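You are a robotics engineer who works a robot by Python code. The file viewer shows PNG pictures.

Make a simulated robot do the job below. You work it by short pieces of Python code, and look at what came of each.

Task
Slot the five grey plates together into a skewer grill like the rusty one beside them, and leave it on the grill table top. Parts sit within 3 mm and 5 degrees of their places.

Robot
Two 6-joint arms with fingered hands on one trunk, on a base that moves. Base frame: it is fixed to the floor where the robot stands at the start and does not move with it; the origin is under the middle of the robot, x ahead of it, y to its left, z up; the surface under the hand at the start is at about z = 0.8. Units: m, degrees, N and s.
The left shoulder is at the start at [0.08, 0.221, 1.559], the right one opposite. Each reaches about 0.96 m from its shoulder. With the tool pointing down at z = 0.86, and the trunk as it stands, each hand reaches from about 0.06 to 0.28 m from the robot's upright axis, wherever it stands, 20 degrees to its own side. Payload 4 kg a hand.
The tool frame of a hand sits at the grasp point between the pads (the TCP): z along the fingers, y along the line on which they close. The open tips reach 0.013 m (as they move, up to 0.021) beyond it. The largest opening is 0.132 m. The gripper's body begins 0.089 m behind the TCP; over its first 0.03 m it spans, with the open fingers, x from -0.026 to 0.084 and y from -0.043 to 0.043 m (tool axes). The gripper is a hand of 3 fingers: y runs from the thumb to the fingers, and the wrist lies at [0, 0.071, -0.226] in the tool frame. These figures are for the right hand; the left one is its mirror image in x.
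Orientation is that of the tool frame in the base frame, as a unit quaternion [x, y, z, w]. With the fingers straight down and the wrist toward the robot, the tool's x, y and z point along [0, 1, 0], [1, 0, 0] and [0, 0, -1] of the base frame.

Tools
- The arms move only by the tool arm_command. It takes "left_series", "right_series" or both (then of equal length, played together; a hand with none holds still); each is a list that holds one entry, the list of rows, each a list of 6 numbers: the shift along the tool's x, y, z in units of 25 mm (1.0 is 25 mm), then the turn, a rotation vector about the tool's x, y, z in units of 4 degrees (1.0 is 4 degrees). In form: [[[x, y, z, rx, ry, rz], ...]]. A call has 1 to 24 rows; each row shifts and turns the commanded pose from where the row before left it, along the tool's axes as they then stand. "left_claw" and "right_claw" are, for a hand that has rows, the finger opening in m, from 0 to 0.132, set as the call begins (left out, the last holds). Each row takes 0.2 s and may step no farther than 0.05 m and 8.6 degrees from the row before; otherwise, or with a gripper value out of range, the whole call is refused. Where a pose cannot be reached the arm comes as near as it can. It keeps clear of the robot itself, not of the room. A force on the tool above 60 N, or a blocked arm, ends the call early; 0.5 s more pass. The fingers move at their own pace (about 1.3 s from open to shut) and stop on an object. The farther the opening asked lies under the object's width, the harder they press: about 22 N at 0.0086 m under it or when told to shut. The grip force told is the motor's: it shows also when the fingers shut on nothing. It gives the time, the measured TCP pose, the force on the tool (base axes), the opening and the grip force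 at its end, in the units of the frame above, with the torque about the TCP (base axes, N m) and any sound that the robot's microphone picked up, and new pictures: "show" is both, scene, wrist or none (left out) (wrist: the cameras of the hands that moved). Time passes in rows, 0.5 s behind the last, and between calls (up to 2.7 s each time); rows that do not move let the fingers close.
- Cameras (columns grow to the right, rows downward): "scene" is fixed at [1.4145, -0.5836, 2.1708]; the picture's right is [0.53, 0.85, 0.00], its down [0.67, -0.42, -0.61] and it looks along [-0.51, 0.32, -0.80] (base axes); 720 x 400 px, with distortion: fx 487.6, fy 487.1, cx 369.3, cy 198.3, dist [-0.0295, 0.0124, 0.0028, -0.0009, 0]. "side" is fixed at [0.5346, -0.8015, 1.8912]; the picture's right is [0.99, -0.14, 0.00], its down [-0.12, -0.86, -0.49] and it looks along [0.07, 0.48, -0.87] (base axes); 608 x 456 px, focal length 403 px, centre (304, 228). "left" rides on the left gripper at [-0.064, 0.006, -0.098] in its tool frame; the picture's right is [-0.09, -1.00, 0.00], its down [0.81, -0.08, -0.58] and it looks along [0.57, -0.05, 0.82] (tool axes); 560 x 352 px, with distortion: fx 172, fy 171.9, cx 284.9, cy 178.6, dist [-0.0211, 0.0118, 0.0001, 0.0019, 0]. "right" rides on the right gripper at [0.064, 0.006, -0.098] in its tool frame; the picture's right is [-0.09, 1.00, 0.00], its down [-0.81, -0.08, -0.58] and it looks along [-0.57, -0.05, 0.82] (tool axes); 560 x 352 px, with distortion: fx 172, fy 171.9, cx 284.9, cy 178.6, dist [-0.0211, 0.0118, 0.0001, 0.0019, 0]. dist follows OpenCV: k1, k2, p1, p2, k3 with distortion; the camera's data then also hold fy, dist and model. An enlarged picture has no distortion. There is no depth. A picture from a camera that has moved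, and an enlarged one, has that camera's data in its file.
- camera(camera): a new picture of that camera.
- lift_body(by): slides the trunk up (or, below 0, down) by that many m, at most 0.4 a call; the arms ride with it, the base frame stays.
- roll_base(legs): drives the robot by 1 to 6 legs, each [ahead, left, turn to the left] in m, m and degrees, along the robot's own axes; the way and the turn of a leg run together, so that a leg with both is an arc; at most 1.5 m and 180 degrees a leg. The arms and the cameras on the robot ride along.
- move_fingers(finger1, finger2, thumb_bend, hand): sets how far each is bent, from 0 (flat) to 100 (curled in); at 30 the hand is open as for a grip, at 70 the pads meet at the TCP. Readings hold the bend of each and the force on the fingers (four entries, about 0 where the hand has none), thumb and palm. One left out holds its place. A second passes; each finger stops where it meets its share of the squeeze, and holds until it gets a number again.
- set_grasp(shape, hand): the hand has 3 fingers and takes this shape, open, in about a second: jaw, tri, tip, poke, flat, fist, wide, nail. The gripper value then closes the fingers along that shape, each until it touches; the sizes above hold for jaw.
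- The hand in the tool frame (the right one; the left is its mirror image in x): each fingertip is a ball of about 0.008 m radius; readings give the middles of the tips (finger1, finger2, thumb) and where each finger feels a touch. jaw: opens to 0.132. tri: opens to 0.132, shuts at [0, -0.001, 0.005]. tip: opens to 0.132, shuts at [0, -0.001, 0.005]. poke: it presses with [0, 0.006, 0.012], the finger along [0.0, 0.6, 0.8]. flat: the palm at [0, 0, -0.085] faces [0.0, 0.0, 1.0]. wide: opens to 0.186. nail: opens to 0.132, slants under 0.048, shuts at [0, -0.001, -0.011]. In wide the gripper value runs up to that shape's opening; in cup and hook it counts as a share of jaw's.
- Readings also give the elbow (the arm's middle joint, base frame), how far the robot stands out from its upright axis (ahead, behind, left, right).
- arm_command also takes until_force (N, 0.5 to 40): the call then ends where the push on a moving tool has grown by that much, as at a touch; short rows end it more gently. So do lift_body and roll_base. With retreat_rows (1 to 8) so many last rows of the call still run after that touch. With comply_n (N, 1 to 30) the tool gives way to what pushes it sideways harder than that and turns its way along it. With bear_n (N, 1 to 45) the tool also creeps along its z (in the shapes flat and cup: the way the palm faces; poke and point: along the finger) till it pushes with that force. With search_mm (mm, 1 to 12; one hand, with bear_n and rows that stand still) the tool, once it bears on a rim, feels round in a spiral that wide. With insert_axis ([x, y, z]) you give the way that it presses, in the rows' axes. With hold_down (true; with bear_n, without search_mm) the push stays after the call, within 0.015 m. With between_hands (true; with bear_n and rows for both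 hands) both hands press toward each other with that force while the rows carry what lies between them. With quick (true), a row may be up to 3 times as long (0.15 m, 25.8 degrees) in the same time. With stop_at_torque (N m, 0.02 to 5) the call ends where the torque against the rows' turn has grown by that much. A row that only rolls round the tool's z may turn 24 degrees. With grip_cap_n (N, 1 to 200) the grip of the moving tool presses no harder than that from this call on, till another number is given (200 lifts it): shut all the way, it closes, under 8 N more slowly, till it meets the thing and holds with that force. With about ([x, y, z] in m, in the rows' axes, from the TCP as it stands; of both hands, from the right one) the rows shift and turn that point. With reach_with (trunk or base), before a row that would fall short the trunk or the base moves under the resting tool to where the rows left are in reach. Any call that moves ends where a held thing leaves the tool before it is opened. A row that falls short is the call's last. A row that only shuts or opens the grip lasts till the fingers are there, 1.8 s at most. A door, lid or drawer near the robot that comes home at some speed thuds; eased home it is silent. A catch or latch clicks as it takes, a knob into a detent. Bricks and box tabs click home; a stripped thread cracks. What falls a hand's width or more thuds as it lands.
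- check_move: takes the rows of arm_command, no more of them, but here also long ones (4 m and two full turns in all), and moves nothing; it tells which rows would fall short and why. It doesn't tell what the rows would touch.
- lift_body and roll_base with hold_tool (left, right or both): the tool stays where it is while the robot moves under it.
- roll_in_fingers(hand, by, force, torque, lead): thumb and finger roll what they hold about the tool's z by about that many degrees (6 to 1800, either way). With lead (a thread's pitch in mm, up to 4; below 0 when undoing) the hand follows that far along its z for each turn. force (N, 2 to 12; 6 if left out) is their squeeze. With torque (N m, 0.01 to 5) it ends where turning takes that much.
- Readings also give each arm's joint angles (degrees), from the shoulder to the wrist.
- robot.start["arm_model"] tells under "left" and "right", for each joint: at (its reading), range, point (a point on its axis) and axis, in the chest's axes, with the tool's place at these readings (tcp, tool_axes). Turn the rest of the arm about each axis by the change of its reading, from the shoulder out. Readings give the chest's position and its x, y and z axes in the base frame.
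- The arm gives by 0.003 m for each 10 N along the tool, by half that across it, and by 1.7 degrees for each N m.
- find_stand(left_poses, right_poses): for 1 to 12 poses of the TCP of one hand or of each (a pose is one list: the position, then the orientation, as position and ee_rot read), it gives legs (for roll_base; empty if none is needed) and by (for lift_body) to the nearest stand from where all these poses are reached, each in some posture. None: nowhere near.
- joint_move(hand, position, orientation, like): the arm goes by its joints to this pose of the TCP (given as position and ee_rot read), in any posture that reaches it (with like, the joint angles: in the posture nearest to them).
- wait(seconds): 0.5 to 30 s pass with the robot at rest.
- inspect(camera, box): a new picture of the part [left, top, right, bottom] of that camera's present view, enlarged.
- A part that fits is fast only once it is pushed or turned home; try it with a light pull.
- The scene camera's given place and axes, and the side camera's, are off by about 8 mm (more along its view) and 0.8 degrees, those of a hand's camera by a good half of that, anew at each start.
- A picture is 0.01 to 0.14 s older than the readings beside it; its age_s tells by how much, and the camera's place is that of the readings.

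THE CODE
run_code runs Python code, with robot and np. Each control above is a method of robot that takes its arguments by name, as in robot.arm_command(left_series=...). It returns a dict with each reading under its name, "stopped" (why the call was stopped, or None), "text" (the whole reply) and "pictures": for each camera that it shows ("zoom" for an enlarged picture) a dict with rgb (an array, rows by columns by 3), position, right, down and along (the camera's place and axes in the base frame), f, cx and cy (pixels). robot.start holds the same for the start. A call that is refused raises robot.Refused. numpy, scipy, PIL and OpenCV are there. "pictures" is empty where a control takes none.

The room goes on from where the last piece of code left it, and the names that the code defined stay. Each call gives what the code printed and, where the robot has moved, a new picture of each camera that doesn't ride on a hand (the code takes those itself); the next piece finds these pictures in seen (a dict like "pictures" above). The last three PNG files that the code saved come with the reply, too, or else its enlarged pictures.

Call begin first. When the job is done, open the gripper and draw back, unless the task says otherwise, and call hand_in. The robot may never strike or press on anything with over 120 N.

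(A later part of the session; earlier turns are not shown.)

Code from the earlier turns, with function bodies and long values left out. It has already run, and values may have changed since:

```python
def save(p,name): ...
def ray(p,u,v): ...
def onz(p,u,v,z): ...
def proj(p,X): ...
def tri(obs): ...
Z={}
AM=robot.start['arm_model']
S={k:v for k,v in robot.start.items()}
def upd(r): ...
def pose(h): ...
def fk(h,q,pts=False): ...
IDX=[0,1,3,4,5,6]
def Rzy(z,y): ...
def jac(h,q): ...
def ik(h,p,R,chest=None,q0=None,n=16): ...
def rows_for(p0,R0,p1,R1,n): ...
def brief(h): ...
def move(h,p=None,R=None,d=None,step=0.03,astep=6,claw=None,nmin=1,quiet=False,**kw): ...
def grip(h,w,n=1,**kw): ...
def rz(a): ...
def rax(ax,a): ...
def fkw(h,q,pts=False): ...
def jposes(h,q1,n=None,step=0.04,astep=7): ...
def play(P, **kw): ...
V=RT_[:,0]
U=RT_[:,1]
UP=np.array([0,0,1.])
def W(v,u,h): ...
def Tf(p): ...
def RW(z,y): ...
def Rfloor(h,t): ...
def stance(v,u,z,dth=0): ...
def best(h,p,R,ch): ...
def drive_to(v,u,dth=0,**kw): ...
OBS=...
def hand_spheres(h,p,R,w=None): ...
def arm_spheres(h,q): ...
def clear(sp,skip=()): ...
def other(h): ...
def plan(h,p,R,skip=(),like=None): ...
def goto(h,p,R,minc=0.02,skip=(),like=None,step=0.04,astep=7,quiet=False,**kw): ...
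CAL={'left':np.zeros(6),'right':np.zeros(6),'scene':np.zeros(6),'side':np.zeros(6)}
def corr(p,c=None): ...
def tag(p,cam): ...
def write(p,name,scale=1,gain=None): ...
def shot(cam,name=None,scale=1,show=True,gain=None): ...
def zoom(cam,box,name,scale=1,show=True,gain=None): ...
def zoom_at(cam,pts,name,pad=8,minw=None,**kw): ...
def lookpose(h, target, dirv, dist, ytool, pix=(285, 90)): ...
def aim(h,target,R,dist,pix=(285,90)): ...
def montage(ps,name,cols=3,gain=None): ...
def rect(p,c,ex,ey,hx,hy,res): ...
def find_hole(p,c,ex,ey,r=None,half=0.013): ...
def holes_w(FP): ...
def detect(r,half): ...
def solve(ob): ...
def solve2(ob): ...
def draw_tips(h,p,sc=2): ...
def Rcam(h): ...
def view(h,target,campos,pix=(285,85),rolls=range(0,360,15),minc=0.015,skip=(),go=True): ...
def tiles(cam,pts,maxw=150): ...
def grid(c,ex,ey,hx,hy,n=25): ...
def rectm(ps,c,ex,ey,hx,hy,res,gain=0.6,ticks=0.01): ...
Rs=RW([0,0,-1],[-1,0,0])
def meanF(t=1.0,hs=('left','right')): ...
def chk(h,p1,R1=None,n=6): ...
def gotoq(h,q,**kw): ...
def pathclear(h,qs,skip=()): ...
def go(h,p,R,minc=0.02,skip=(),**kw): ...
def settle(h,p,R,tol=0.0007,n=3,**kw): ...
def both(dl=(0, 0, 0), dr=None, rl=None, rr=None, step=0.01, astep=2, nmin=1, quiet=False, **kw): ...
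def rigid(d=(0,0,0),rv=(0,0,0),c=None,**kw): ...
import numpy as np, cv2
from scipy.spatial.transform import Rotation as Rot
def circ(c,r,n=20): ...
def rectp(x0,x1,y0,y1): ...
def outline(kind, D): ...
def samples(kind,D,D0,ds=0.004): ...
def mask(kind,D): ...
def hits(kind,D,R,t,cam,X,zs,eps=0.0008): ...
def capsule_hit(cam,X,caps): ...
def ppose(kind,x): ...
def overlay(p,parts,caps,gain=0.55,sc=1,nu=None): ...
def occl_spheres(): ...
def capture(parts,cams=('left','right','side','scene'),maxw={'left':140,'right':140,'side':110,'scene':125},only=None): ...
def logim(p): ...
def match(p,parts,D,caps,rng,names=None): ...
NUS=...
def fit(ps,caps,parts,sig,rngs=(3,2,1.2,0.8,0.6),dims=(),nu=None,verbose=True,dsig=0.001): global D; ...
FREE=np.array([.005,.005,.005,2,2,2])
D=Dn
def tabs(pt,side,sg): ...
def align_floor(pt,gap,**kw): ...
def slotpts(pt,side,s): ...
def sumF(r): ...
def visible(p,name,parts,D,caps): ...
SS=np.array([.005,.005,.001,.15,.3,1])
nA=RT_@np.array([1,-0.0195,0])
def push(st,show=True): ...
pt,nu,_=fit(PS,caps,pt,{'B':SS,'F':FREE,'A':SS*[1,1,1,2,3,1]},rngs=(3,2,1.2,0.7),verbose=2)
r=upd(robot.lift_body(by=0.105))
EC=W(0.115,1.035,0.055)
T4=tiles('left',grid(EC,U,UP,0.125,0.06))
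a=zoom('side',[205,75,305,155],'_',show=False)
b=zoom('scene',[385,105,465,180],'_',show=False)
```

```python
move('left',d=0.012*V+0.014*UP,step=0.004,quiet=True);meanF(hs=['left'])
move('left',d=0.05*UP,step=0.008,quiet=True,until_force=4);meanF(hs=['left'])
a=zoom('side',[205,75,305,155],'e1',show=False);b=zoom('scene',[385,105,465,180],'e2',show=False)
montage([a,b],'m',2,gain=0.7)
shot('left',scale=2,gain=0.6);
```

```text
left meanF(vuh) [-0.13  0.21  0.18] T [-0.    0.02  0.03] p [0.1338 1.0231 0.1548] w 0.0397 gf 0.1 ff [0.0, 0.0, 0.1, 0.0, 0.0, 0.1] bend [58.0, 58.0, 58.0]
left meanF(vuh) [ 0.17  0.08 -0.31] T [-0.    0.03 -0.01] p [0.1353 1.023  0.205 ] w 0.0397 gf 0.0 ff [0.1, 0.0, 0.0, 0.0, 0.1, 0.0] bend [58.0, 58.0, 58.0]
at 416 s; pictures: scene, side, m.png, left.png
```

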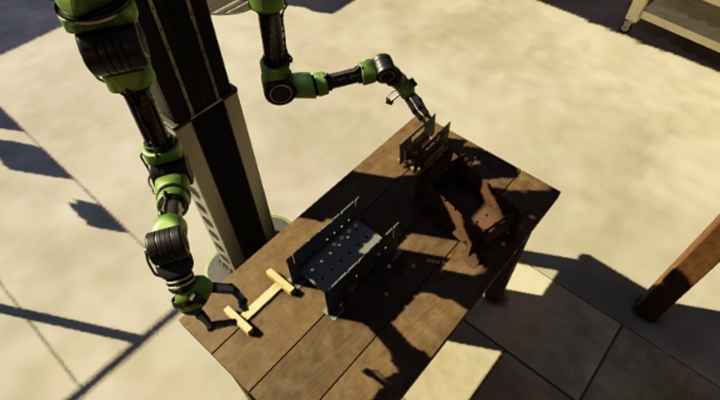

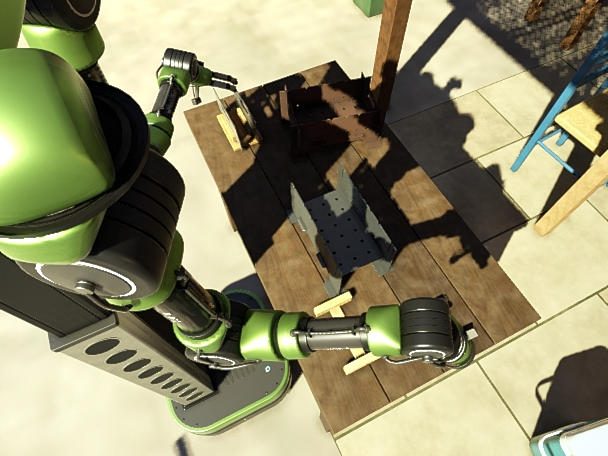

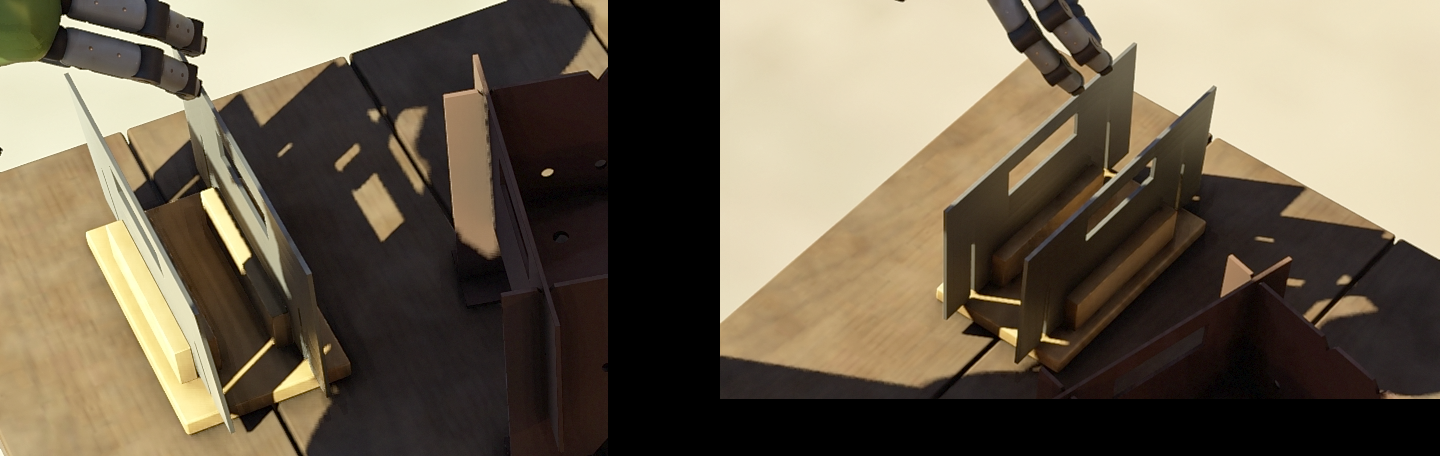

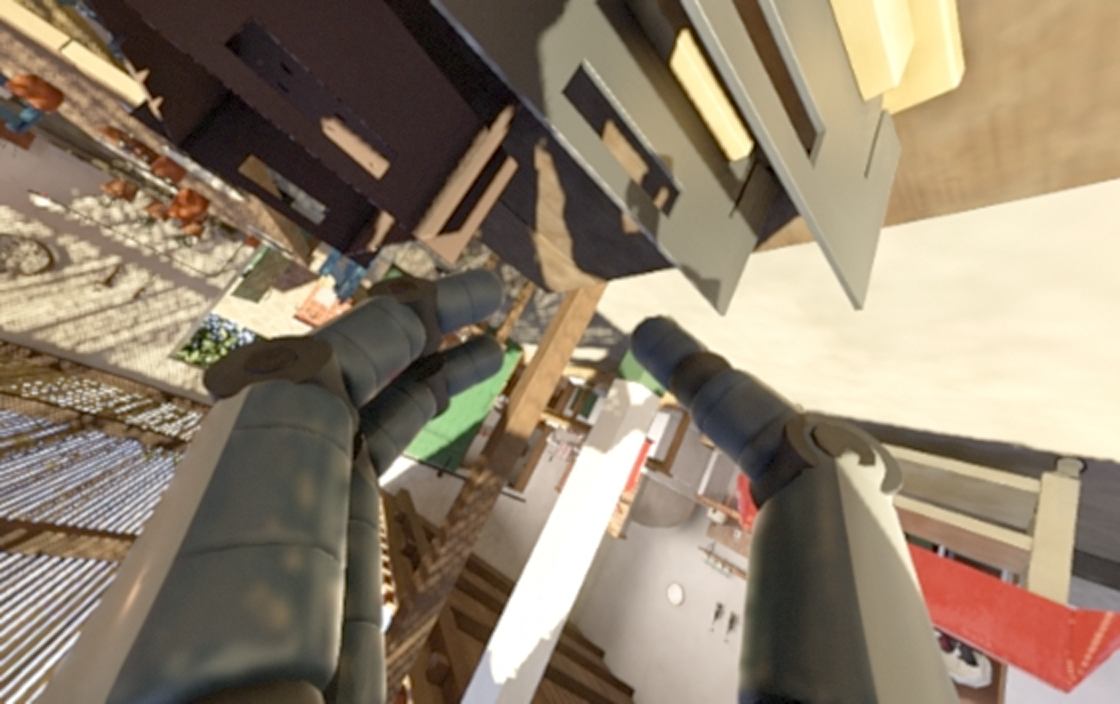

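```python
L=Z['left'];e1,e2=Z['e1'],Z['e2']
for nm,o in [('near TL',[(L,430.3,153.8),(e1,66,75),(e2,415,44)]),('near TR',[(e1,201,314),(e2,226,210)]),('far TL',[(L,362,157.3),(e2,495,87)]),('far TR',[(e1,309,274),(e2,305,262)]),('near BR',[(e1,232,432),(e2,226,318)]),('far BR',[(e1,326,395),(e2,297,361)]),('near BL',[(L,450,75),(e2,407,166)])]:
    X,e=tri(o);print(nm,Tf(X),[float(k) for k in e])
gotoq('left',[52,0,0,105,20,-78,20],minc=0.03)
print(plan('left',W(0.15,1.03,0.21),Rs))
goto('left',W(0.15,1.03,0.21),Rs,minc=0.03,like=[52,8,0,90,32,-75,125])
shot('left',scale=2,gain=0.6);
```

```text
near TL [0.1062 1.1433 0.118 ] [3.2, 2.0, 1.6]
near TR [0.109  0.9176 0.125 ] [1.1, 1.1]
far TL [0.1761 1.1421 0.1184] [2.5, 2.5]
far TR [0.1768 0.9187 0.1224] [0.8, 0.8]
near BR [0.1134 0.9221 0.0157] [0.2, 0.2]
far BR [0.1765 0.9232 0.016 ] [0.2, 0.2]
near BL [0.1132 1.1471 0.0002] [1.6, 1.6]
left at [0.1942 1.0973 0.2942] q [52.8, -0.5, 0.0, 105.6, 20.7, -78.3, 19.4] clear (0.06, 'rack', 2) 0.304 err mm [-1.   0.5 -0.4] deg [ 0.   -0.13 -0.  ]
(array([ 54.,   8.,   0.,  94.,  32., -77., 126.]), (0.077, 'rack', 0), 0.355)
left at [0.1493 1.0302 0.2113] q [54.5, 6.9, 0.0, 95.1, 32.6, -78.0, 125.3] clear (0.077, 'rack', 0) 0.355 err mm [-0.8 -0.   1.3] deg [ 0.28 -0.2   0.02]
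at 425 s; pictures: scene, side, left.png
```

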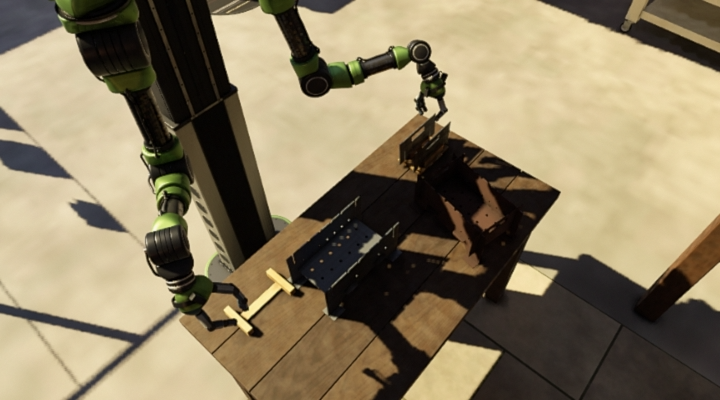

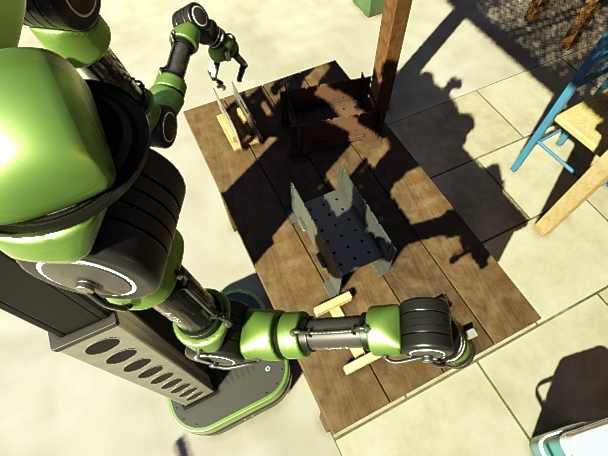

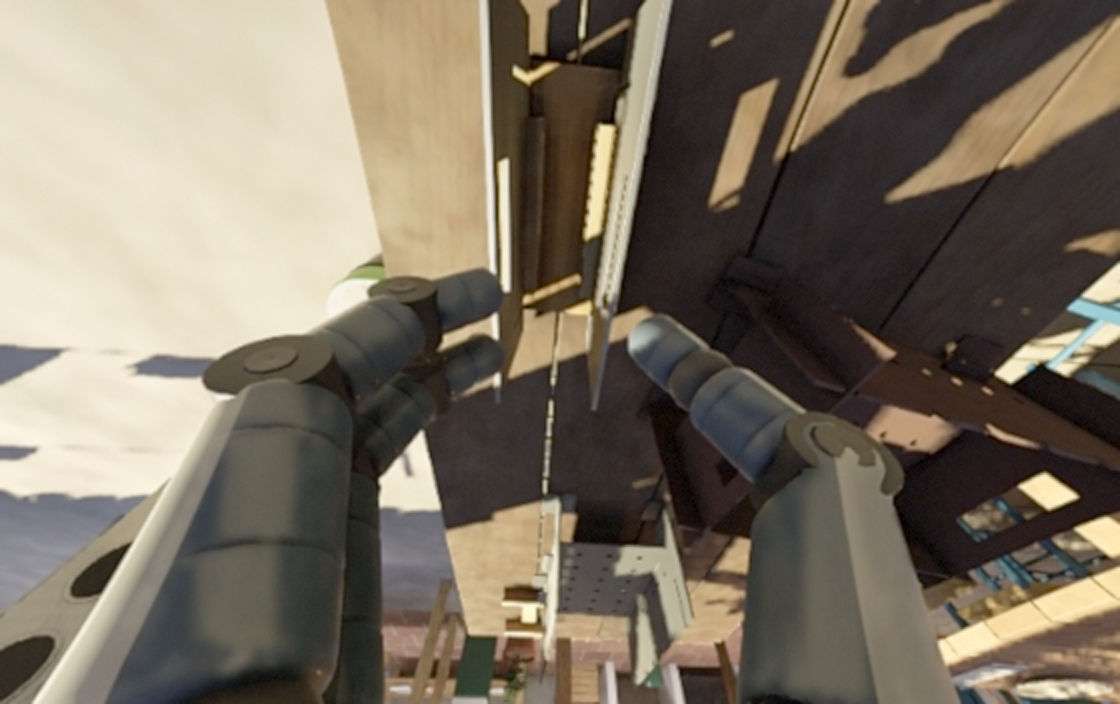

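```python
D.update(eL=0.112,eH=0.106,es=0.0797,ed=0.052,ehl=0.045,eh0=0.017,eh1=0.040)
OBS['rack']=([0.143,1.031,0.063],[0.06,0.115,0.063],0)
c=W(0.143,1.03,0.121)
T2=tiles('left',grid(c,U,V,0.12,0.045))
montage([rectm(T2,c,-U,-V,0.13,0.05,0.00025)],'m',1)
pe={'E1':('end',np.array([0.1085,1.0305,0.121,-2.5,0,90.])),'E2':('end',np.array([0.1765,1.0305,0.121,0,0,90.]))}
PS,caps=capture(pe,cams=('left','side','scene'),maxw={'left':140,'side':101,'scene':120})
sv=dict(NUS);NUS['side']=NUS['scene']=np.r_[[.004]*3,[.003]*3]
pe,nue,_=fit(PS,caps,pe,{'E1':np.array([.003,.003,.003,3,.2,1]),'E2':np.array([.003,.003,.003,3,.2,1])},rngs=(4,3,2,1.2),verbose=2);NUS=sv
montage([overlay(p,pe,caps,nu=nue) for p in PS][:9],'m2',3)
```

```text
{('left', 'E1'): (277, 0.85), ('left', 'E2'): (338, 0.69), ('side', 'E1'): (369, 0.25), ('side', 'E2'): (347, 0.37), ('scene', 'E1'): (292, 0.59), ('scene', 'E2'): (400, 0.83)}
E1 [ 0.1073  1.0298  0.1199 -3.3775  0.0641 90.1573]
E2 [ 0.1772  1.0298  0.1207 -0.0968 -0.0657 90.1004]
{'left': array([ 0.4, -0.3, -0.2,  1.7, -0.3,  0.8]), 'scene': array([-2.9,  1.2, -3.6, -1.3,  0.8,  0.9]), 'side': array([ 2.8,  1.1, -1.3, -1. , -0.6, -1.9])} {}
at 425 s; pictures: m.png
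```

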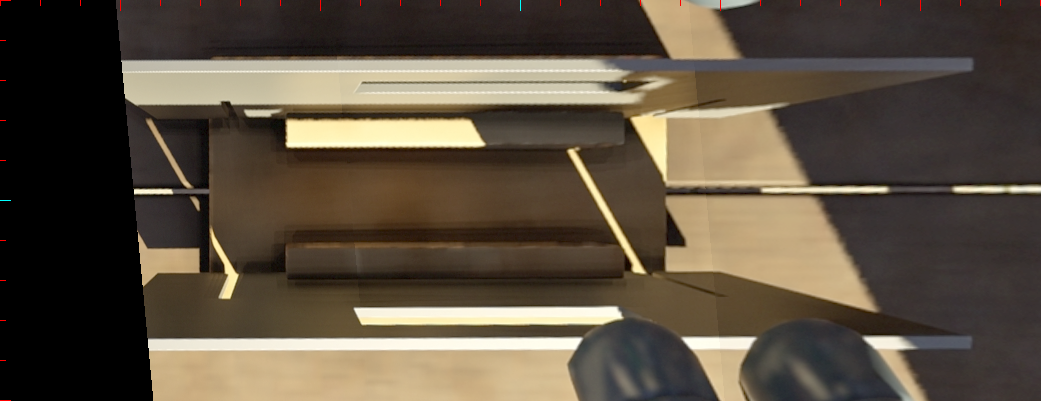

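```python
def pick_end(v,u,ht):
    pa=W(v,u,ht-0.0045)
    grip('left',0.03,n=2)
    move('left',pa+0.035*UP,Rs,quiet=True,step=0.015,until_force=4)
    settle('left',pa+0.035*UP,Rs,n=1)
    move('left',pa,Rs,until_force=3,quiet=True,step=0.006)
    settle('left',pa,Rs,n=2,until_force=3)
    grip('left',0.012);grip('left',0.0,n=4)
    meanF(hs=['left'])
    r=move('left',d=0.012*UP,step=0.003,quiet=True,until_force=12)
    meanF(hs=['left'])
    if not r['stopped']: move('left',d=0.04*UP,step=0.006,quiet=True,until_force=6);meanF(hs=['left'])
pick_end(0.1085,1.029,0.1203)
a=zoom('side',[195,45,305,155],'_',show=False);b=zoom('scene',[375,85,475,180],'_',show=False)
montage([a,b,shot('left','_',show=False)],'m',3,gain=0.7)
```

```text
left p [0.4392 0.2665 1.0093] z [ 0.0024  0.0032 -1.    ] y [-0.9525 -0.3045 -0.0032] F [0.1, -0.2, -0.1] T [0.0, -0.02, 0.0] w 0.0298 gf 0.0 q [54.5, 7.0, 0.0, 95.1, 32.6, -78.0, 125.3]
  bend [62.0, 61.0, 61.0] ff [0.0, 0.1, 0.0, 0.0, 0.0, 0.0] tips [[-0.0119, 0.0218, 0.0049], [0.0112, 0.0218, 0.005], [0.0002, -0.0238, 0.0036]] None
left at [0.1079 1.0303 0.1503] err [-0.6  1.3 -0.5] deg [-0.3   0.21  0.02] F [-0.2, 0.9, -0.7]
left at [0.1088 1.0286 0.1154] err [ 0.3 -0.4 -0.4] deg [0.   0.   0.02] F [-0.6, -1.0, 0.8]
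left p [0.4015 0.2522 0.9138] z [ 0. -0. -1.] y [-0.9525 -0.3045  0.    ] F [1.1, -0.4, -0.3] T [0.06, -0.03, 0.0] w 0.013 gf 0.1 q [58.8, 3.9, 0.0, 82.9, 36.6, -68.0, 112.6]
  bend [67.0, 66.0, 66.0] ff [0.0, 0.2, 0.0, 0.0, 0.1, 0.1] tips [[-0.0121, 0.014, 0.005], [0.0124, 0.0143, 0.0052], [0.0002, -0.0144, 0.0043]] None
left p [0.4014 0.2522 0.9129] z [-0.0012 -0.0016 -1.    ] y [-0.9525 -0.3045  0.0016] F [-0.5, 0.1, -2.3] T [0.04, -0.01, -0.02] w 0.0004 gf 22.0 q [58.8, 3.9, 0.0, 82.8, 36.5, -68.0, 112.6]
  bend [71.0, 71.0, 72.0] ff [9.8, 10.6, 0.0, 0.0, 19.8, 0.0] tips [[-0.0119, 0.0056, 0.0047], [0.0118, 0.0058, 0.005], [0.0, -0.0079, 0.0027]] None
left meanF(vuh) [-0.31  0.01 -1.93] T [ 0.04  0.03 -0.02] p [0.1091 1.0282 0.1153] w 0.0004 gf 21.8 ff [9.8, 10.7, 0.0, 0.0, 19.9, 0.1] bend [71.0, 71.0, 72.0]
left meanF(vuh) [-0.46  0.01 -4.85] T [-0.02  0.02 -0.03] p [0.1078 1.0294 0.1278] w 0.0004 gf 22.0 ff [9.7, 10.8, 0.0, 0.1, 20.1, 0.0] bend [71.0, 71.0, 72.0]
left meanF(vuh) [ 0.05 -0.07 -4.96] T [0.   0.01 0.03] p [0.1099 1.0266 0.1688] w 0.0 gf 21.5 ff [9.4, 10.8, 0.1, 0.1, 19.9, 0.1] bend [71.0, 71.0, 72.0]
at 443 s; pictures: scene, side
```

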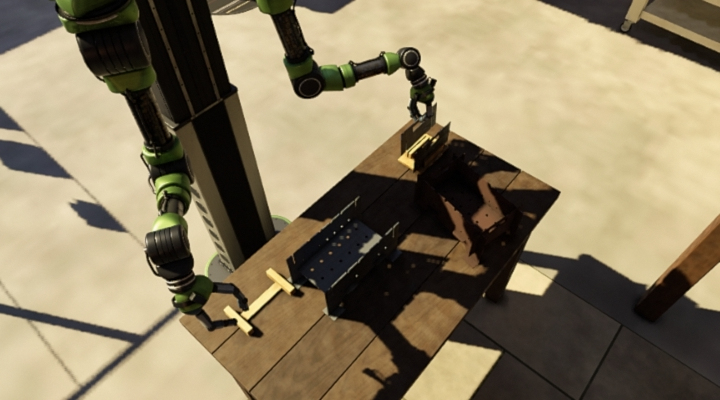

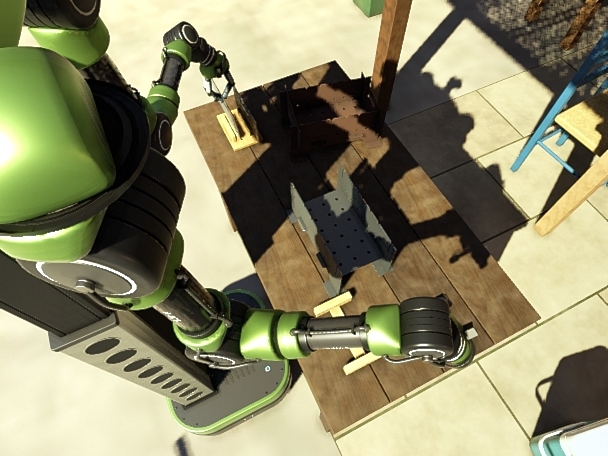

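```python
Re=rz(-1.15)@RW([0,0,-1],[0,1,0])
def carry(h,wps,step=0.015,astep=3.5):
    # check all legs first
    q=np.array(S[h+'_joint angles']);p0,R0=pose(h);so=arm_spheres(other(h),S[other(h)+'_joint angles']);mn=9;mg=99
    rg=np.array(AM[h]['range'])[IDX]
    for p1,R1 in wps:
        rv=Rot.from_matrix(R1@R0.T).as_rotvec()
        for t in np.linspace(0,1,8)[1:]:
            s=ik(h,p0+(p1-p0)*t,Rot.from_rotvec(rv*t).as_matrix()@R0,q0=q)
            if not s or np.abs(s[0]-q).max()>40: raise Exception(f'no ik at {Tf(p1)} t={t} q={q}')
            q=s[0];sp=arm_spheres(h,q);mg=min(mg,(q[IDX]-rg[:,0]).min(),(rg[:,1]-q[IDX]).min())
            mn=min(mn,(np.linalg.norm(sp[:,None,:3]-so[None,:,:3],axis=2)-sp[:,None,3]-so[None,:,3]).min())
        p0,R0=p1,R1
    print('margins',mg,mn)
    if mg<2 or mn<0.03: raise Exception('margin')
    for p1,R1 in wps:
        r=move(h,p1,R1,step=step,astep=astep,quiet=True)
        if r['stopped']: raise Exception('stopped')
    brief(h)
carry('left',[(W(0.11,1.027,0.285),Rs),(W(0.17,0.80,0.285),rz(-30)@Rs),(W(0.24,0.58,0.285),Re),(W(0.2453,0.333,0.28),Re)])
meanF(hs=['left'])
```

```text
margins 9.0 0.13796032995848728
left p [ 0.7452 -0.371   1.0797] z [ 0.  0. -1.] y [-0.2811  0.9597  0.    ] F [0.2, 0.7, -4.7] T [0.0, 0.0, 0.01] w 0.0 gf 22.2 q [-34.1, 20.3, 0.0, 88.6, 33.0, -85.3, 126.7]
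left meanF(vuh) [-0.29  0.14 -4.94] T [0.03 0.01 0.  ] p [0.2466 0.3311 0.2813] w 0.0 gf 22.0 ff [9.3, 11.0, 0.1, 0.0, 20.0, 0.0] bend [71.0, 71.0, 71.0]
at 460 s; pictures: scene, side
```

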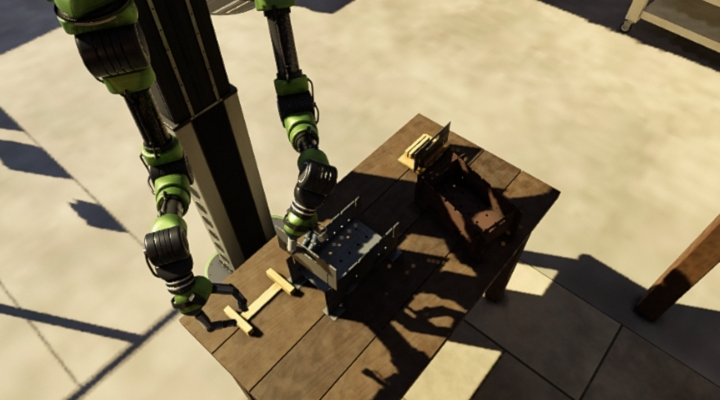

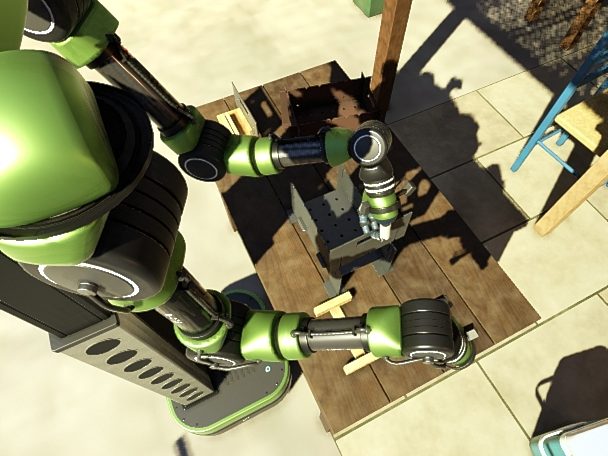

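```python
OBS['held']=([0.2453,0.333,0.22],[0.115,0.006,0.07],0);OBS['battens']=([0.1365,0.2065,0.016],[0.08,0.1,0.016],0)
grip('right',0.11,n=3)
view('right',W(0.245,0.333,0.165),W(0.235,0.115,0.20),pix=(285,120),minc=0.04)
shot('right',scale=2,gain=0.6);
```

```text
right p [ 0.8431 -0.5959  1.109 ] z [ 0.3815  0.5431 -0.748 ] y [-0.4225  0.8222  0.3815] F [0.2, -0.5, -0.3] T [0.03, 0.0, 0.0] w 0.1102 gf 0.1 q [30.6, -1.2, 0.0, 116.7, 0.7, -80.2, -110.3]
  bend [37.0, 37.0, 37.0] ff [0.0, 0.0, 0.0, 0.0, 0.1, 0.0] tips [[0.0121, 0.0617, 0.0071], [-0.0124, 0.0635, 0.005], [0.0002, -0.0638, 0.0044]] None
right at [0.2696 0.2256 0.196 ] q [26.1, 20.9, 0.0, 56.2, 40.9, -86.2, -152.0] clear (0.078, 'held', 1) 0.052 err mm [-0.4 -1.3 -1.8] deg [ 0.18  0.08 -0.16]
at 465 s; pictures: scene, side, right.png
```

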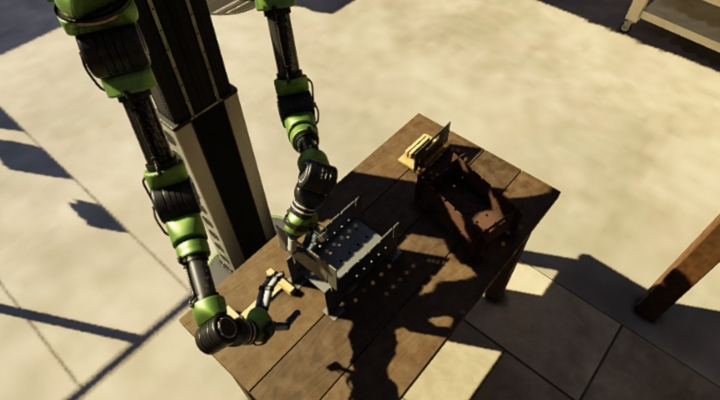

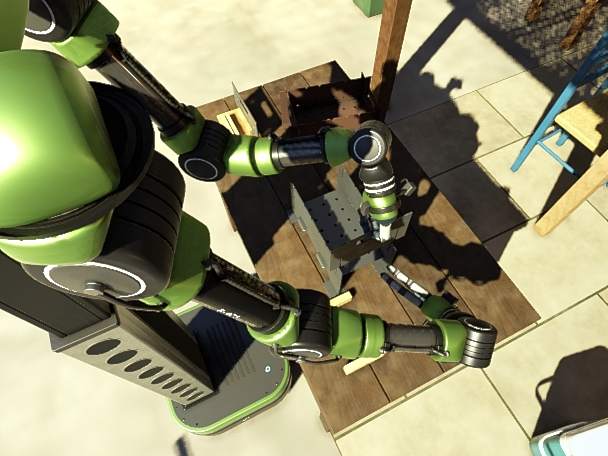

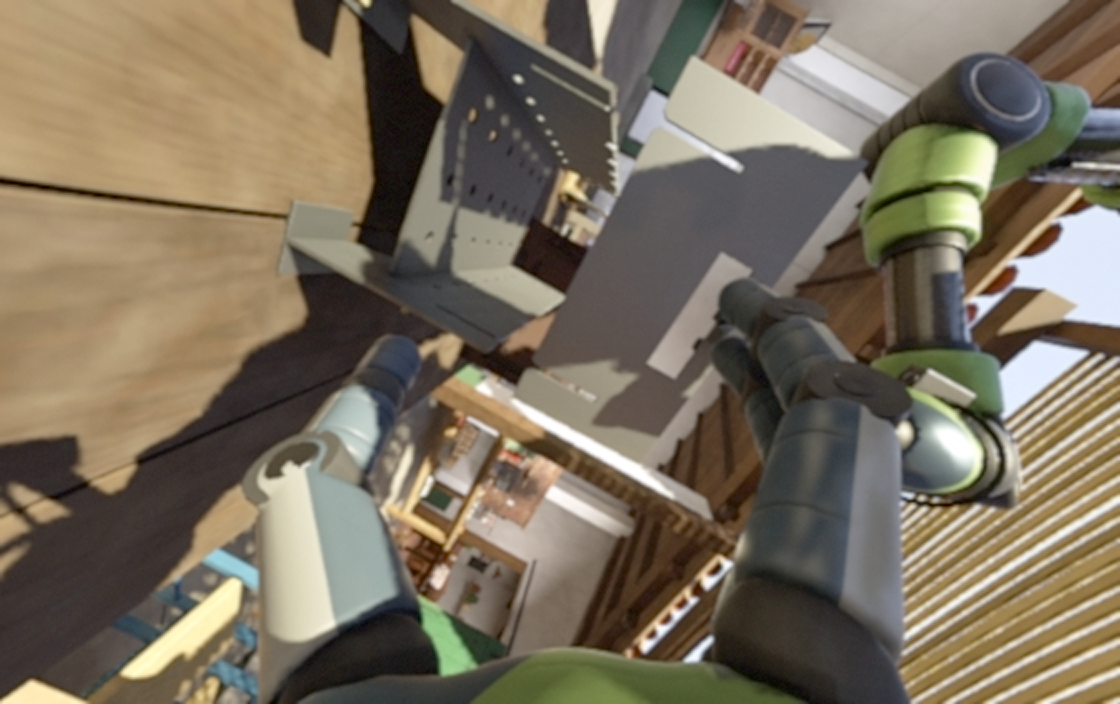

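```python
pl=Tf(pose('left')[0])
pt['B']=('side',np.array([0.3278,0.4678,0.007,0.2,-0.15,-1.1]));pt['A']=('side',np.array([0.1682,0.4711,0.0065,0.2,-0.1,-1.15]));pt['F']=('floor',np.array([0.248,0.4695,0.0608,0.2,-0.15,-1.12]))
pt['E1']=('end',np.array([pl[0],pl[1],pl[2]+0.005,0,0,-1.15]))
def slots(pt,e,sg):
    Re_,te=ppose('end',pt[e][1]);out=[]
    for side,s in(('A',-1),('B',1)):
        Rs_,ts=ppose('side',pt[side][1]);l=(te+Re_@[s*D['es'],-D['eH'],0]-ts)@Rs_
        out.append([l[2],l[0]-sg*D['ts'],l[1]-D['H']])
    out=np.array(out)*1000;print(e,'mouth at A (dv,du,dh)',np.round(out[0],2),' at B',np.round(out[1],2),'lean',np.round(pt[e][1][3:],2));return out
PS,caps=capture(pt)
SG={'B':SS,'F':np.array([.002,.002,.001,.2,.2,.3]),'A':SS,'E1':FREE}
pt,nu,_=fit(PS,caps,pt,SG,rngs=(5,4,3,2,1.2),verbose=2);slots(pt,'E1',-1)
pt,nu,D=fit(PS,caps,pt,SG,rngs=(1.5,1,0.7),nu=nu,dims=('eL','eH','es','ew','ed','ehl','eh0','eh1','ec','ech'),verbose=2);slots(pt,'E1',-1);tabs(pt,'B',1);tabs(pt,'A',-1)
montage([overlay(p,pt,caps,nu=nu) for p in PS if p['cam']=='right'][:9],'m2',3)
montage([overlay(p,pt,caps,nu=nu) for p in PS if p['cam']=='left'][:6],'m3',3)
```

```text
{('left', 'B'): (450, 0.46), ('left', 'F'): (495, 0.39), ('left', 'E1'): (164, 1.85), ('left', 'A'): (306, 0.68), ('right', 'F'): (804, 0.49), ('right', 'A'): (668, 0.82), ('right', 'E1'): (191, 0.92), ('right', 'B'): (374, 0.49), ('side', 'B'): (241, 0.4), ('side', 'F'): (298, 0.28), ('side', 'A'): (641, 0.22), ('side', 'E1'): (223, 1.39), ('scene', 'B'): (797, 0.49), ('scene', 'F'): (262, 0.46), ('scene', 'A'): (444, 0.58), ('scene', 'E1'): (330, 0.95)}
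B [ 0.329   0.469   0.0066  0.2858 -0.1893 -1.1139]
F [ 0.2492  0.4704  0.0602  0.2555 -0.2332 -1.1164]
A [ 0.1694  0.4727  0.0058  0.2983 -0.1205 -1.2416]
E1 [ 0.2455  0.3306  0.2862 -1.8706 -0.1839 -0.5222]
{'left': array([ 3.5,  1.1, -0.2,  3.7, -6.4, -2.6]), 'right': array([ 0.6, -0.3,  2.9, -6.8,  2.3, -0.4]), 'scene': array([ 4.8, -2.1,  0.2, -1.7, -2.1,  0.8]), 'side': array([ 0.9,  0.2, -0.4,  0.9,  0.1,  1.1])} {}
E1 mouth at A (dv,du,dh) [ 0.26 -8.06 26.53]  at B [-0.14 -5.86 26.25] lean [-1.87 -0.18 -0.52]
{('left', 'B'): (450, 0.42), ('left', 'F'): (498, 0.36), ('left', 'E1'): (126, 1.04), ('left', 'A'): (306, 0.67), ('right', 'F'): (791, 0.49), ('right', 'A'): (661, 0.82), ('right', 'E1'): (187, 0.59), ('right', 'B'): (366, 0.52), ('side', 'B'): (237, 0.34), ('side', 'F'): (295, 0.28), ('side', 'A'): (637, 0.21), ('side', 'E1'): (203, 0.56), ('scene', 'B'): (783, 0.48), ('scene', 'F'): (258, 0.44), ('scene', 'A'): (433, 0.55), ('scene', 'E1'): (312, 0.61)}
B [ 0.329   0.4691  0.0064  0.3107 -0.2002 -1.1159]
F [ 0.2492  0.4705  0.06    0.2452 -0.2086 -1.1026]
A [ 0.1694  0.4728  0.0057  0.2866 -0.1197 -1.2089]
E1 [ 0.2458  0.3309  0.2861 -2.315  -0.0872 -0.3462]
{'left': array([ 3.6,  0.9,  0.1,  4.1, -7. , -3.1]), 'right': array([ 0.3, -0.2,  3.3, -6.3,  2.1,  0.4]), 'scene': array([ 3.7, -1.5,  0.7, -1.4, -1.3,  0.6]), 'side': array([ 0.6, -0.4, -0. ,  0.4,  0.3,  0.5])} {'eL': 0.11115, 'eH': 0.10609, 'es': 0.07973, 'ew': 0.00344, 'ed': 0.05239, 'ehl': 0.04503, 'eh0': 0.01795, 'eh1': 0.04032, 'ec': 0.00292, 'ech': 0.00394}
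E1 mouth at A (dv,du,dh) [ 0.18 -8.98 26.63]  at B [-0.   -6.19 26.18] lean [-2.31 -0.09 -0.35]
B right tab (du,dh,gap) [  0.17  -0.5  -17.65]  left tab [  0.17  -0.65 -17.62]
A right tab (du,dh,gap) [ -0.49  -0.39 -17.16]  left tab [ -0.49  -0.49 -17.41]
at 465 s; pictures: m2.png, m3.png
```

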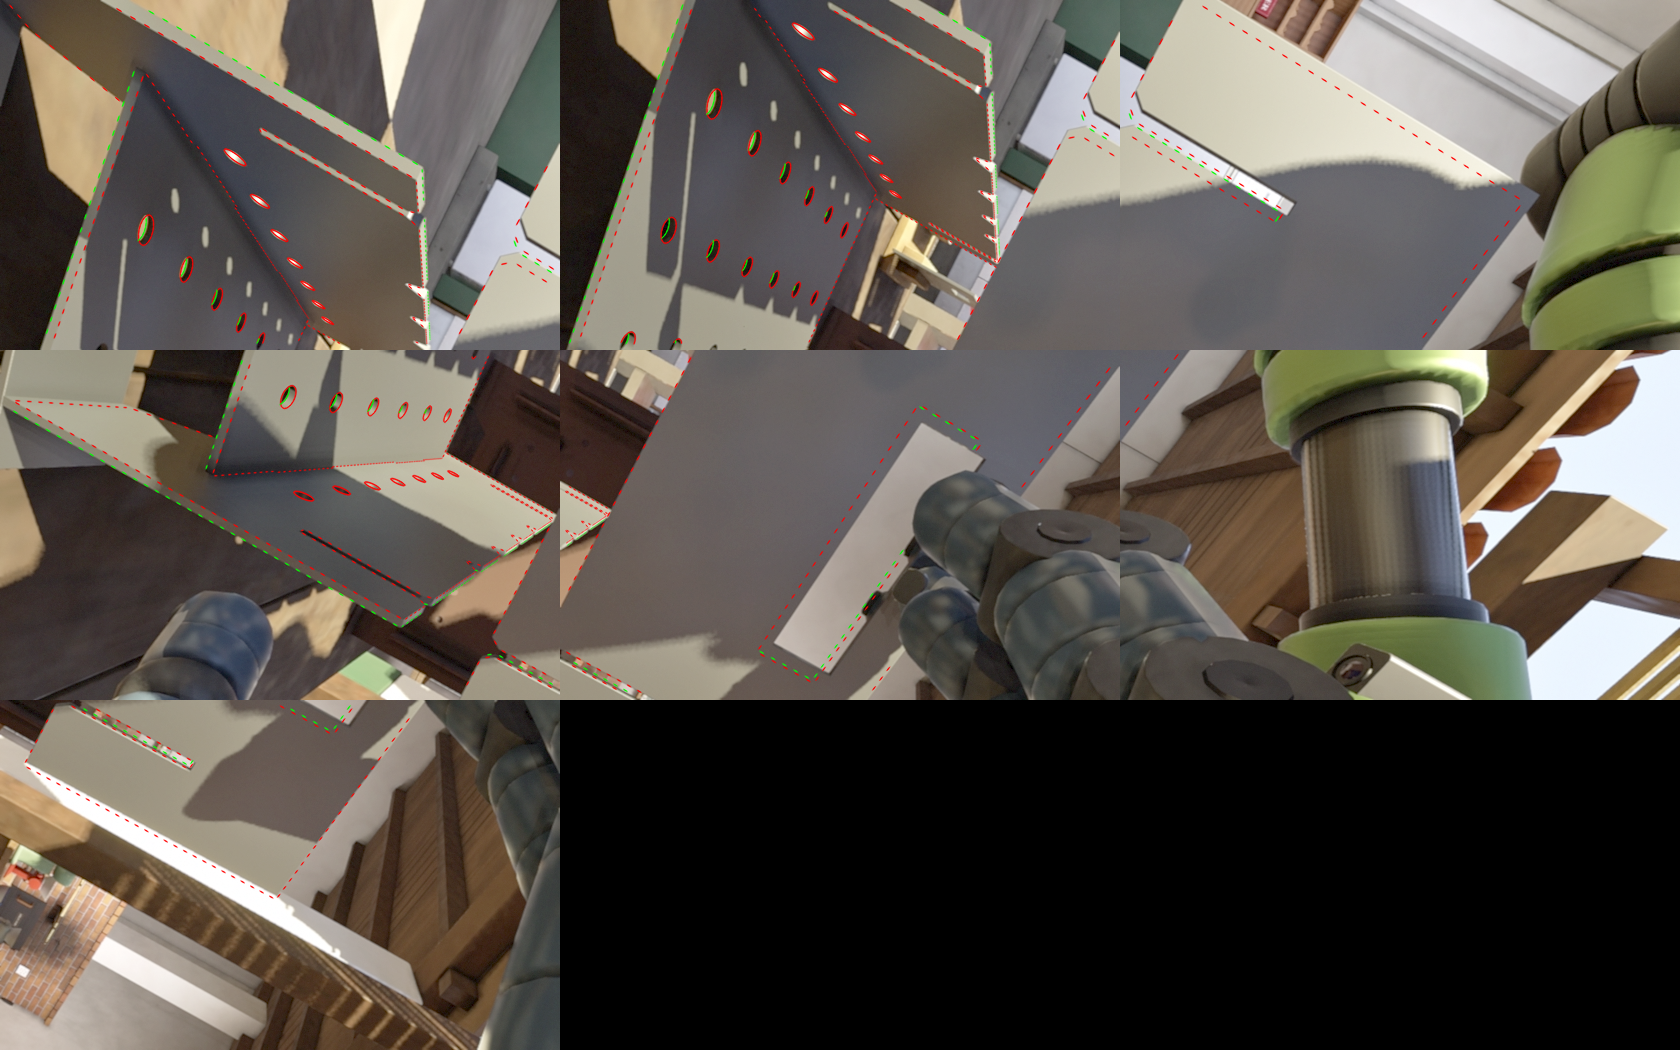

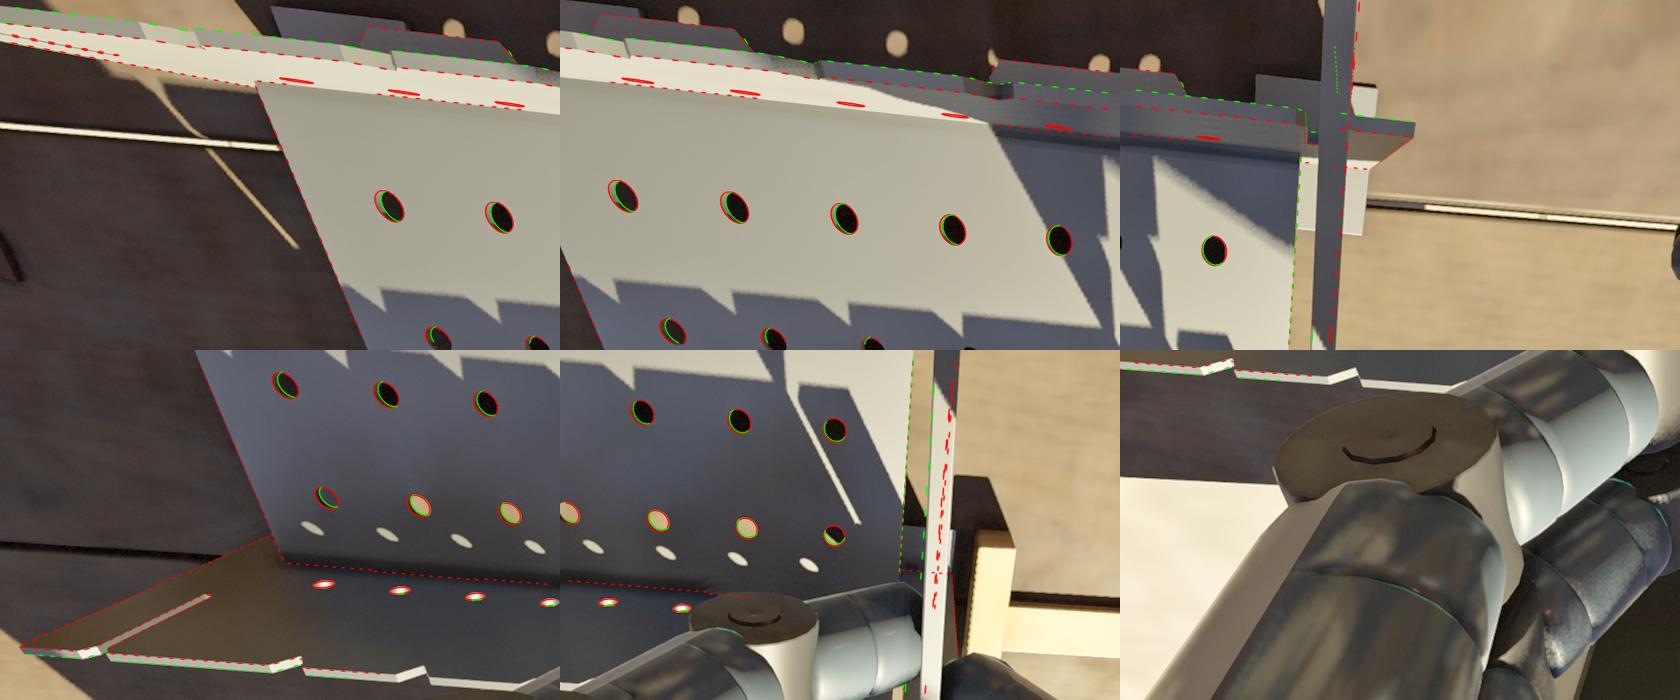

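```python
Re_,te=ppose('end',pt['E1'][1])
PR=[corr(p,CAL['right']+nu['right']) for p in PS if p['cam']=='right']
sv=CAL['right'].copy();CAL['right']=sv+nu['right']
T5=tiles('right',grid(te+Re_@[0,-0.055,0],Re_[:,0],Re_[:,1],0.125,0.07),maxw=120)
montage([rectm(T5,te+Re_@[0,-0.055,0.0015],Re_[:,0],-Re_[:,1],0.13,0.07,0.0002,gain=0.55)],'m',1);CAL['right']=sv
```

```text
at 465 s; pictures: m.png
```

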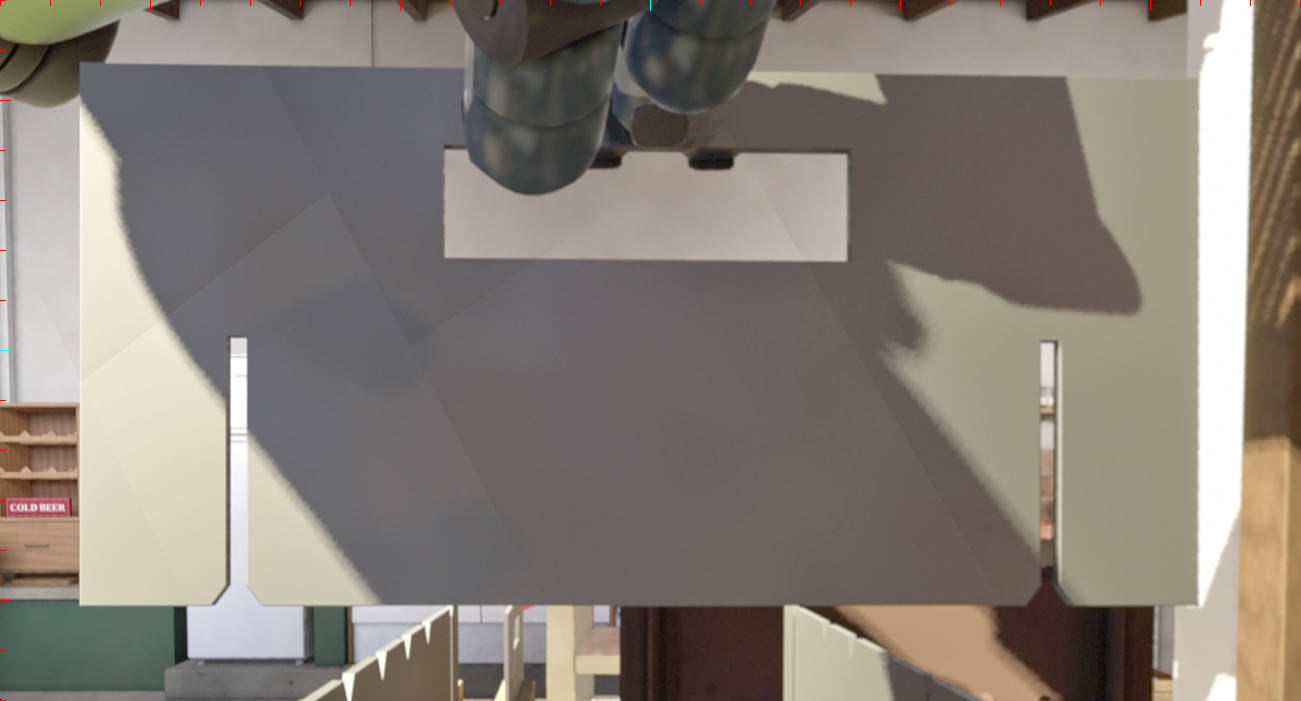

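```python
D.update(eL=0.1103,eH=0.1055,es=0.0802,ew=0.0043,ed=0.0526,ehl=0.040,eh0=0.016,eh1=0.038,ec=0.003,ech=0.004)
pt['E1']=('end',np.array([0.245,0.329,0.2858,-1.5,0.1,1.0]))
SG['E1']=np.array([.005,.005,.005,3,2,3])
pt,nu,_=fit(PS,caps,pt,SG,rngs=(3,2,1.5),nu=nu,verbose=1);slots(pt,'E1',-1)
pt,nu,D=fit(PS,caps,pt,SG,rngs=(1.5,1,0.7),nu=nu,dims=('eL','eH','es','ew','ed','ehl','eh0','eh1'),verbose=2);slots(pt,'E1',-1)
montage([overlay(p,pt,caps,nu=nu) for p in PS if p['cam']=='right'][1:7],'m2',3)
montage([overlay(p,pt,caps,nu=nu) for p in PS if p['cam'] in('side','scene')][:6],'m3',2)
```

```text
{('left', 'B'): (450, 0.34), ('left', 'F'): (514, 0.35), ('left', 'E1'): (240, 0.53), ('left', 'A'): (307, 0.57), ('right', 'F'): (810, 0.51), ('right', 'A'): (673, 0.82), ('right', 'E1'): (336, 0.77), ('right', 'B'): (391, 0.53), ('side', 'B'): (242, 0.39), ('side', 'F'): (311, 0.28), ('side', 'A'): (652, 0.23), ('side', 'E1'): (443, 0.62), ('scene', 'B'): (805, 0.48), ('scene', 'F'): (267, 0.43), ('scene', 'A'): (446, 0.59), ('scene', 'E1'): (501, 0.54)}
B [ 0.3289  0.4688  0.0062  0.2492 -0.211  -1.1035]
F [ 0.2492  0.4702  0.06    0.0776 -0.1851 -1.0726]
A [ 0.1695  0.4723  0.0055  0.1822 -0.1302 -1.1389]
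E1 [ 0.245   0.3284  0.2859 -2.2974 -0.0014  1.3198]
E1 mouth at A (dv,du,dh) [ -1.21 -13.68  27.  ]  at B [-0.22 -6.18 26.44] lean [-2.3  -0.    1.32]
{('left', 'B'): (451, 0.42), ('left', 'F'): (489, 0.36), ('left', 'E1'): (227, 0.46), ('left', 'A'): (306, 0.69), ('right', 'F'): (791, 0.48), ('right', 'A'): (662, 0.8), ('right', 'E1'): (323, 0.46), ('right', 'B'): (364, 0.48), ('side', 'B'): (233, 0.32), ('side', 'F'): (304, 0.3), ('side', 'A'): (648, 0.22), ('side', 'E1'): (423, 0.35), ('scene', 'B'): (783, 0.45), ('scene', 'F'): (253, 0.33), ('scene', 'A'): (430, 0.59), ('scene', 'E1'): (484, 0.45)}
B [ 0.329   0.4689  0.0061  0.2632 -0.2117 -1.085 ]
F [ 0.2492  0.4703  0.0598  0.1882 -0.2332 -1.0785]
A [ 0.1694  0.4725  0.0054  0.2311 -0.1483 -1.1841]
E1 [ 0.2449  0.3285  0.2859 -2.2925 -0.0108  1.336 ]
{'left': array([ 3.5,  0.9,  0.1,  4.2, -5.7, -2.8]), 'right': array([ 0.4, -0.1,  3.2, -5.5,  1.7, -0.4]), 'scene': array([ 3. ,  0.7,  0.6, -0.1, -1. , -0.1]), 'side': array([-0.5, -1.8,  0. , -1.1,  1.4, -0.4])} {'eL': 0.11089, 'eH': 0.10586, 'es': 0.08057, 'ew': 0.00393, 'ed': 0.05265, 'ehl': 0.0404, 'eh0': 0.01581, 'eh1': 0.03736}
E1 mouth at A (dv,du,dh) [ -1.38 -13.59  26.99]  at B [-0.08 -6.09 26.31] lean [-2.29 -0.01  1.34]
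at 465 s; pictures: m2.png, m3.png
```

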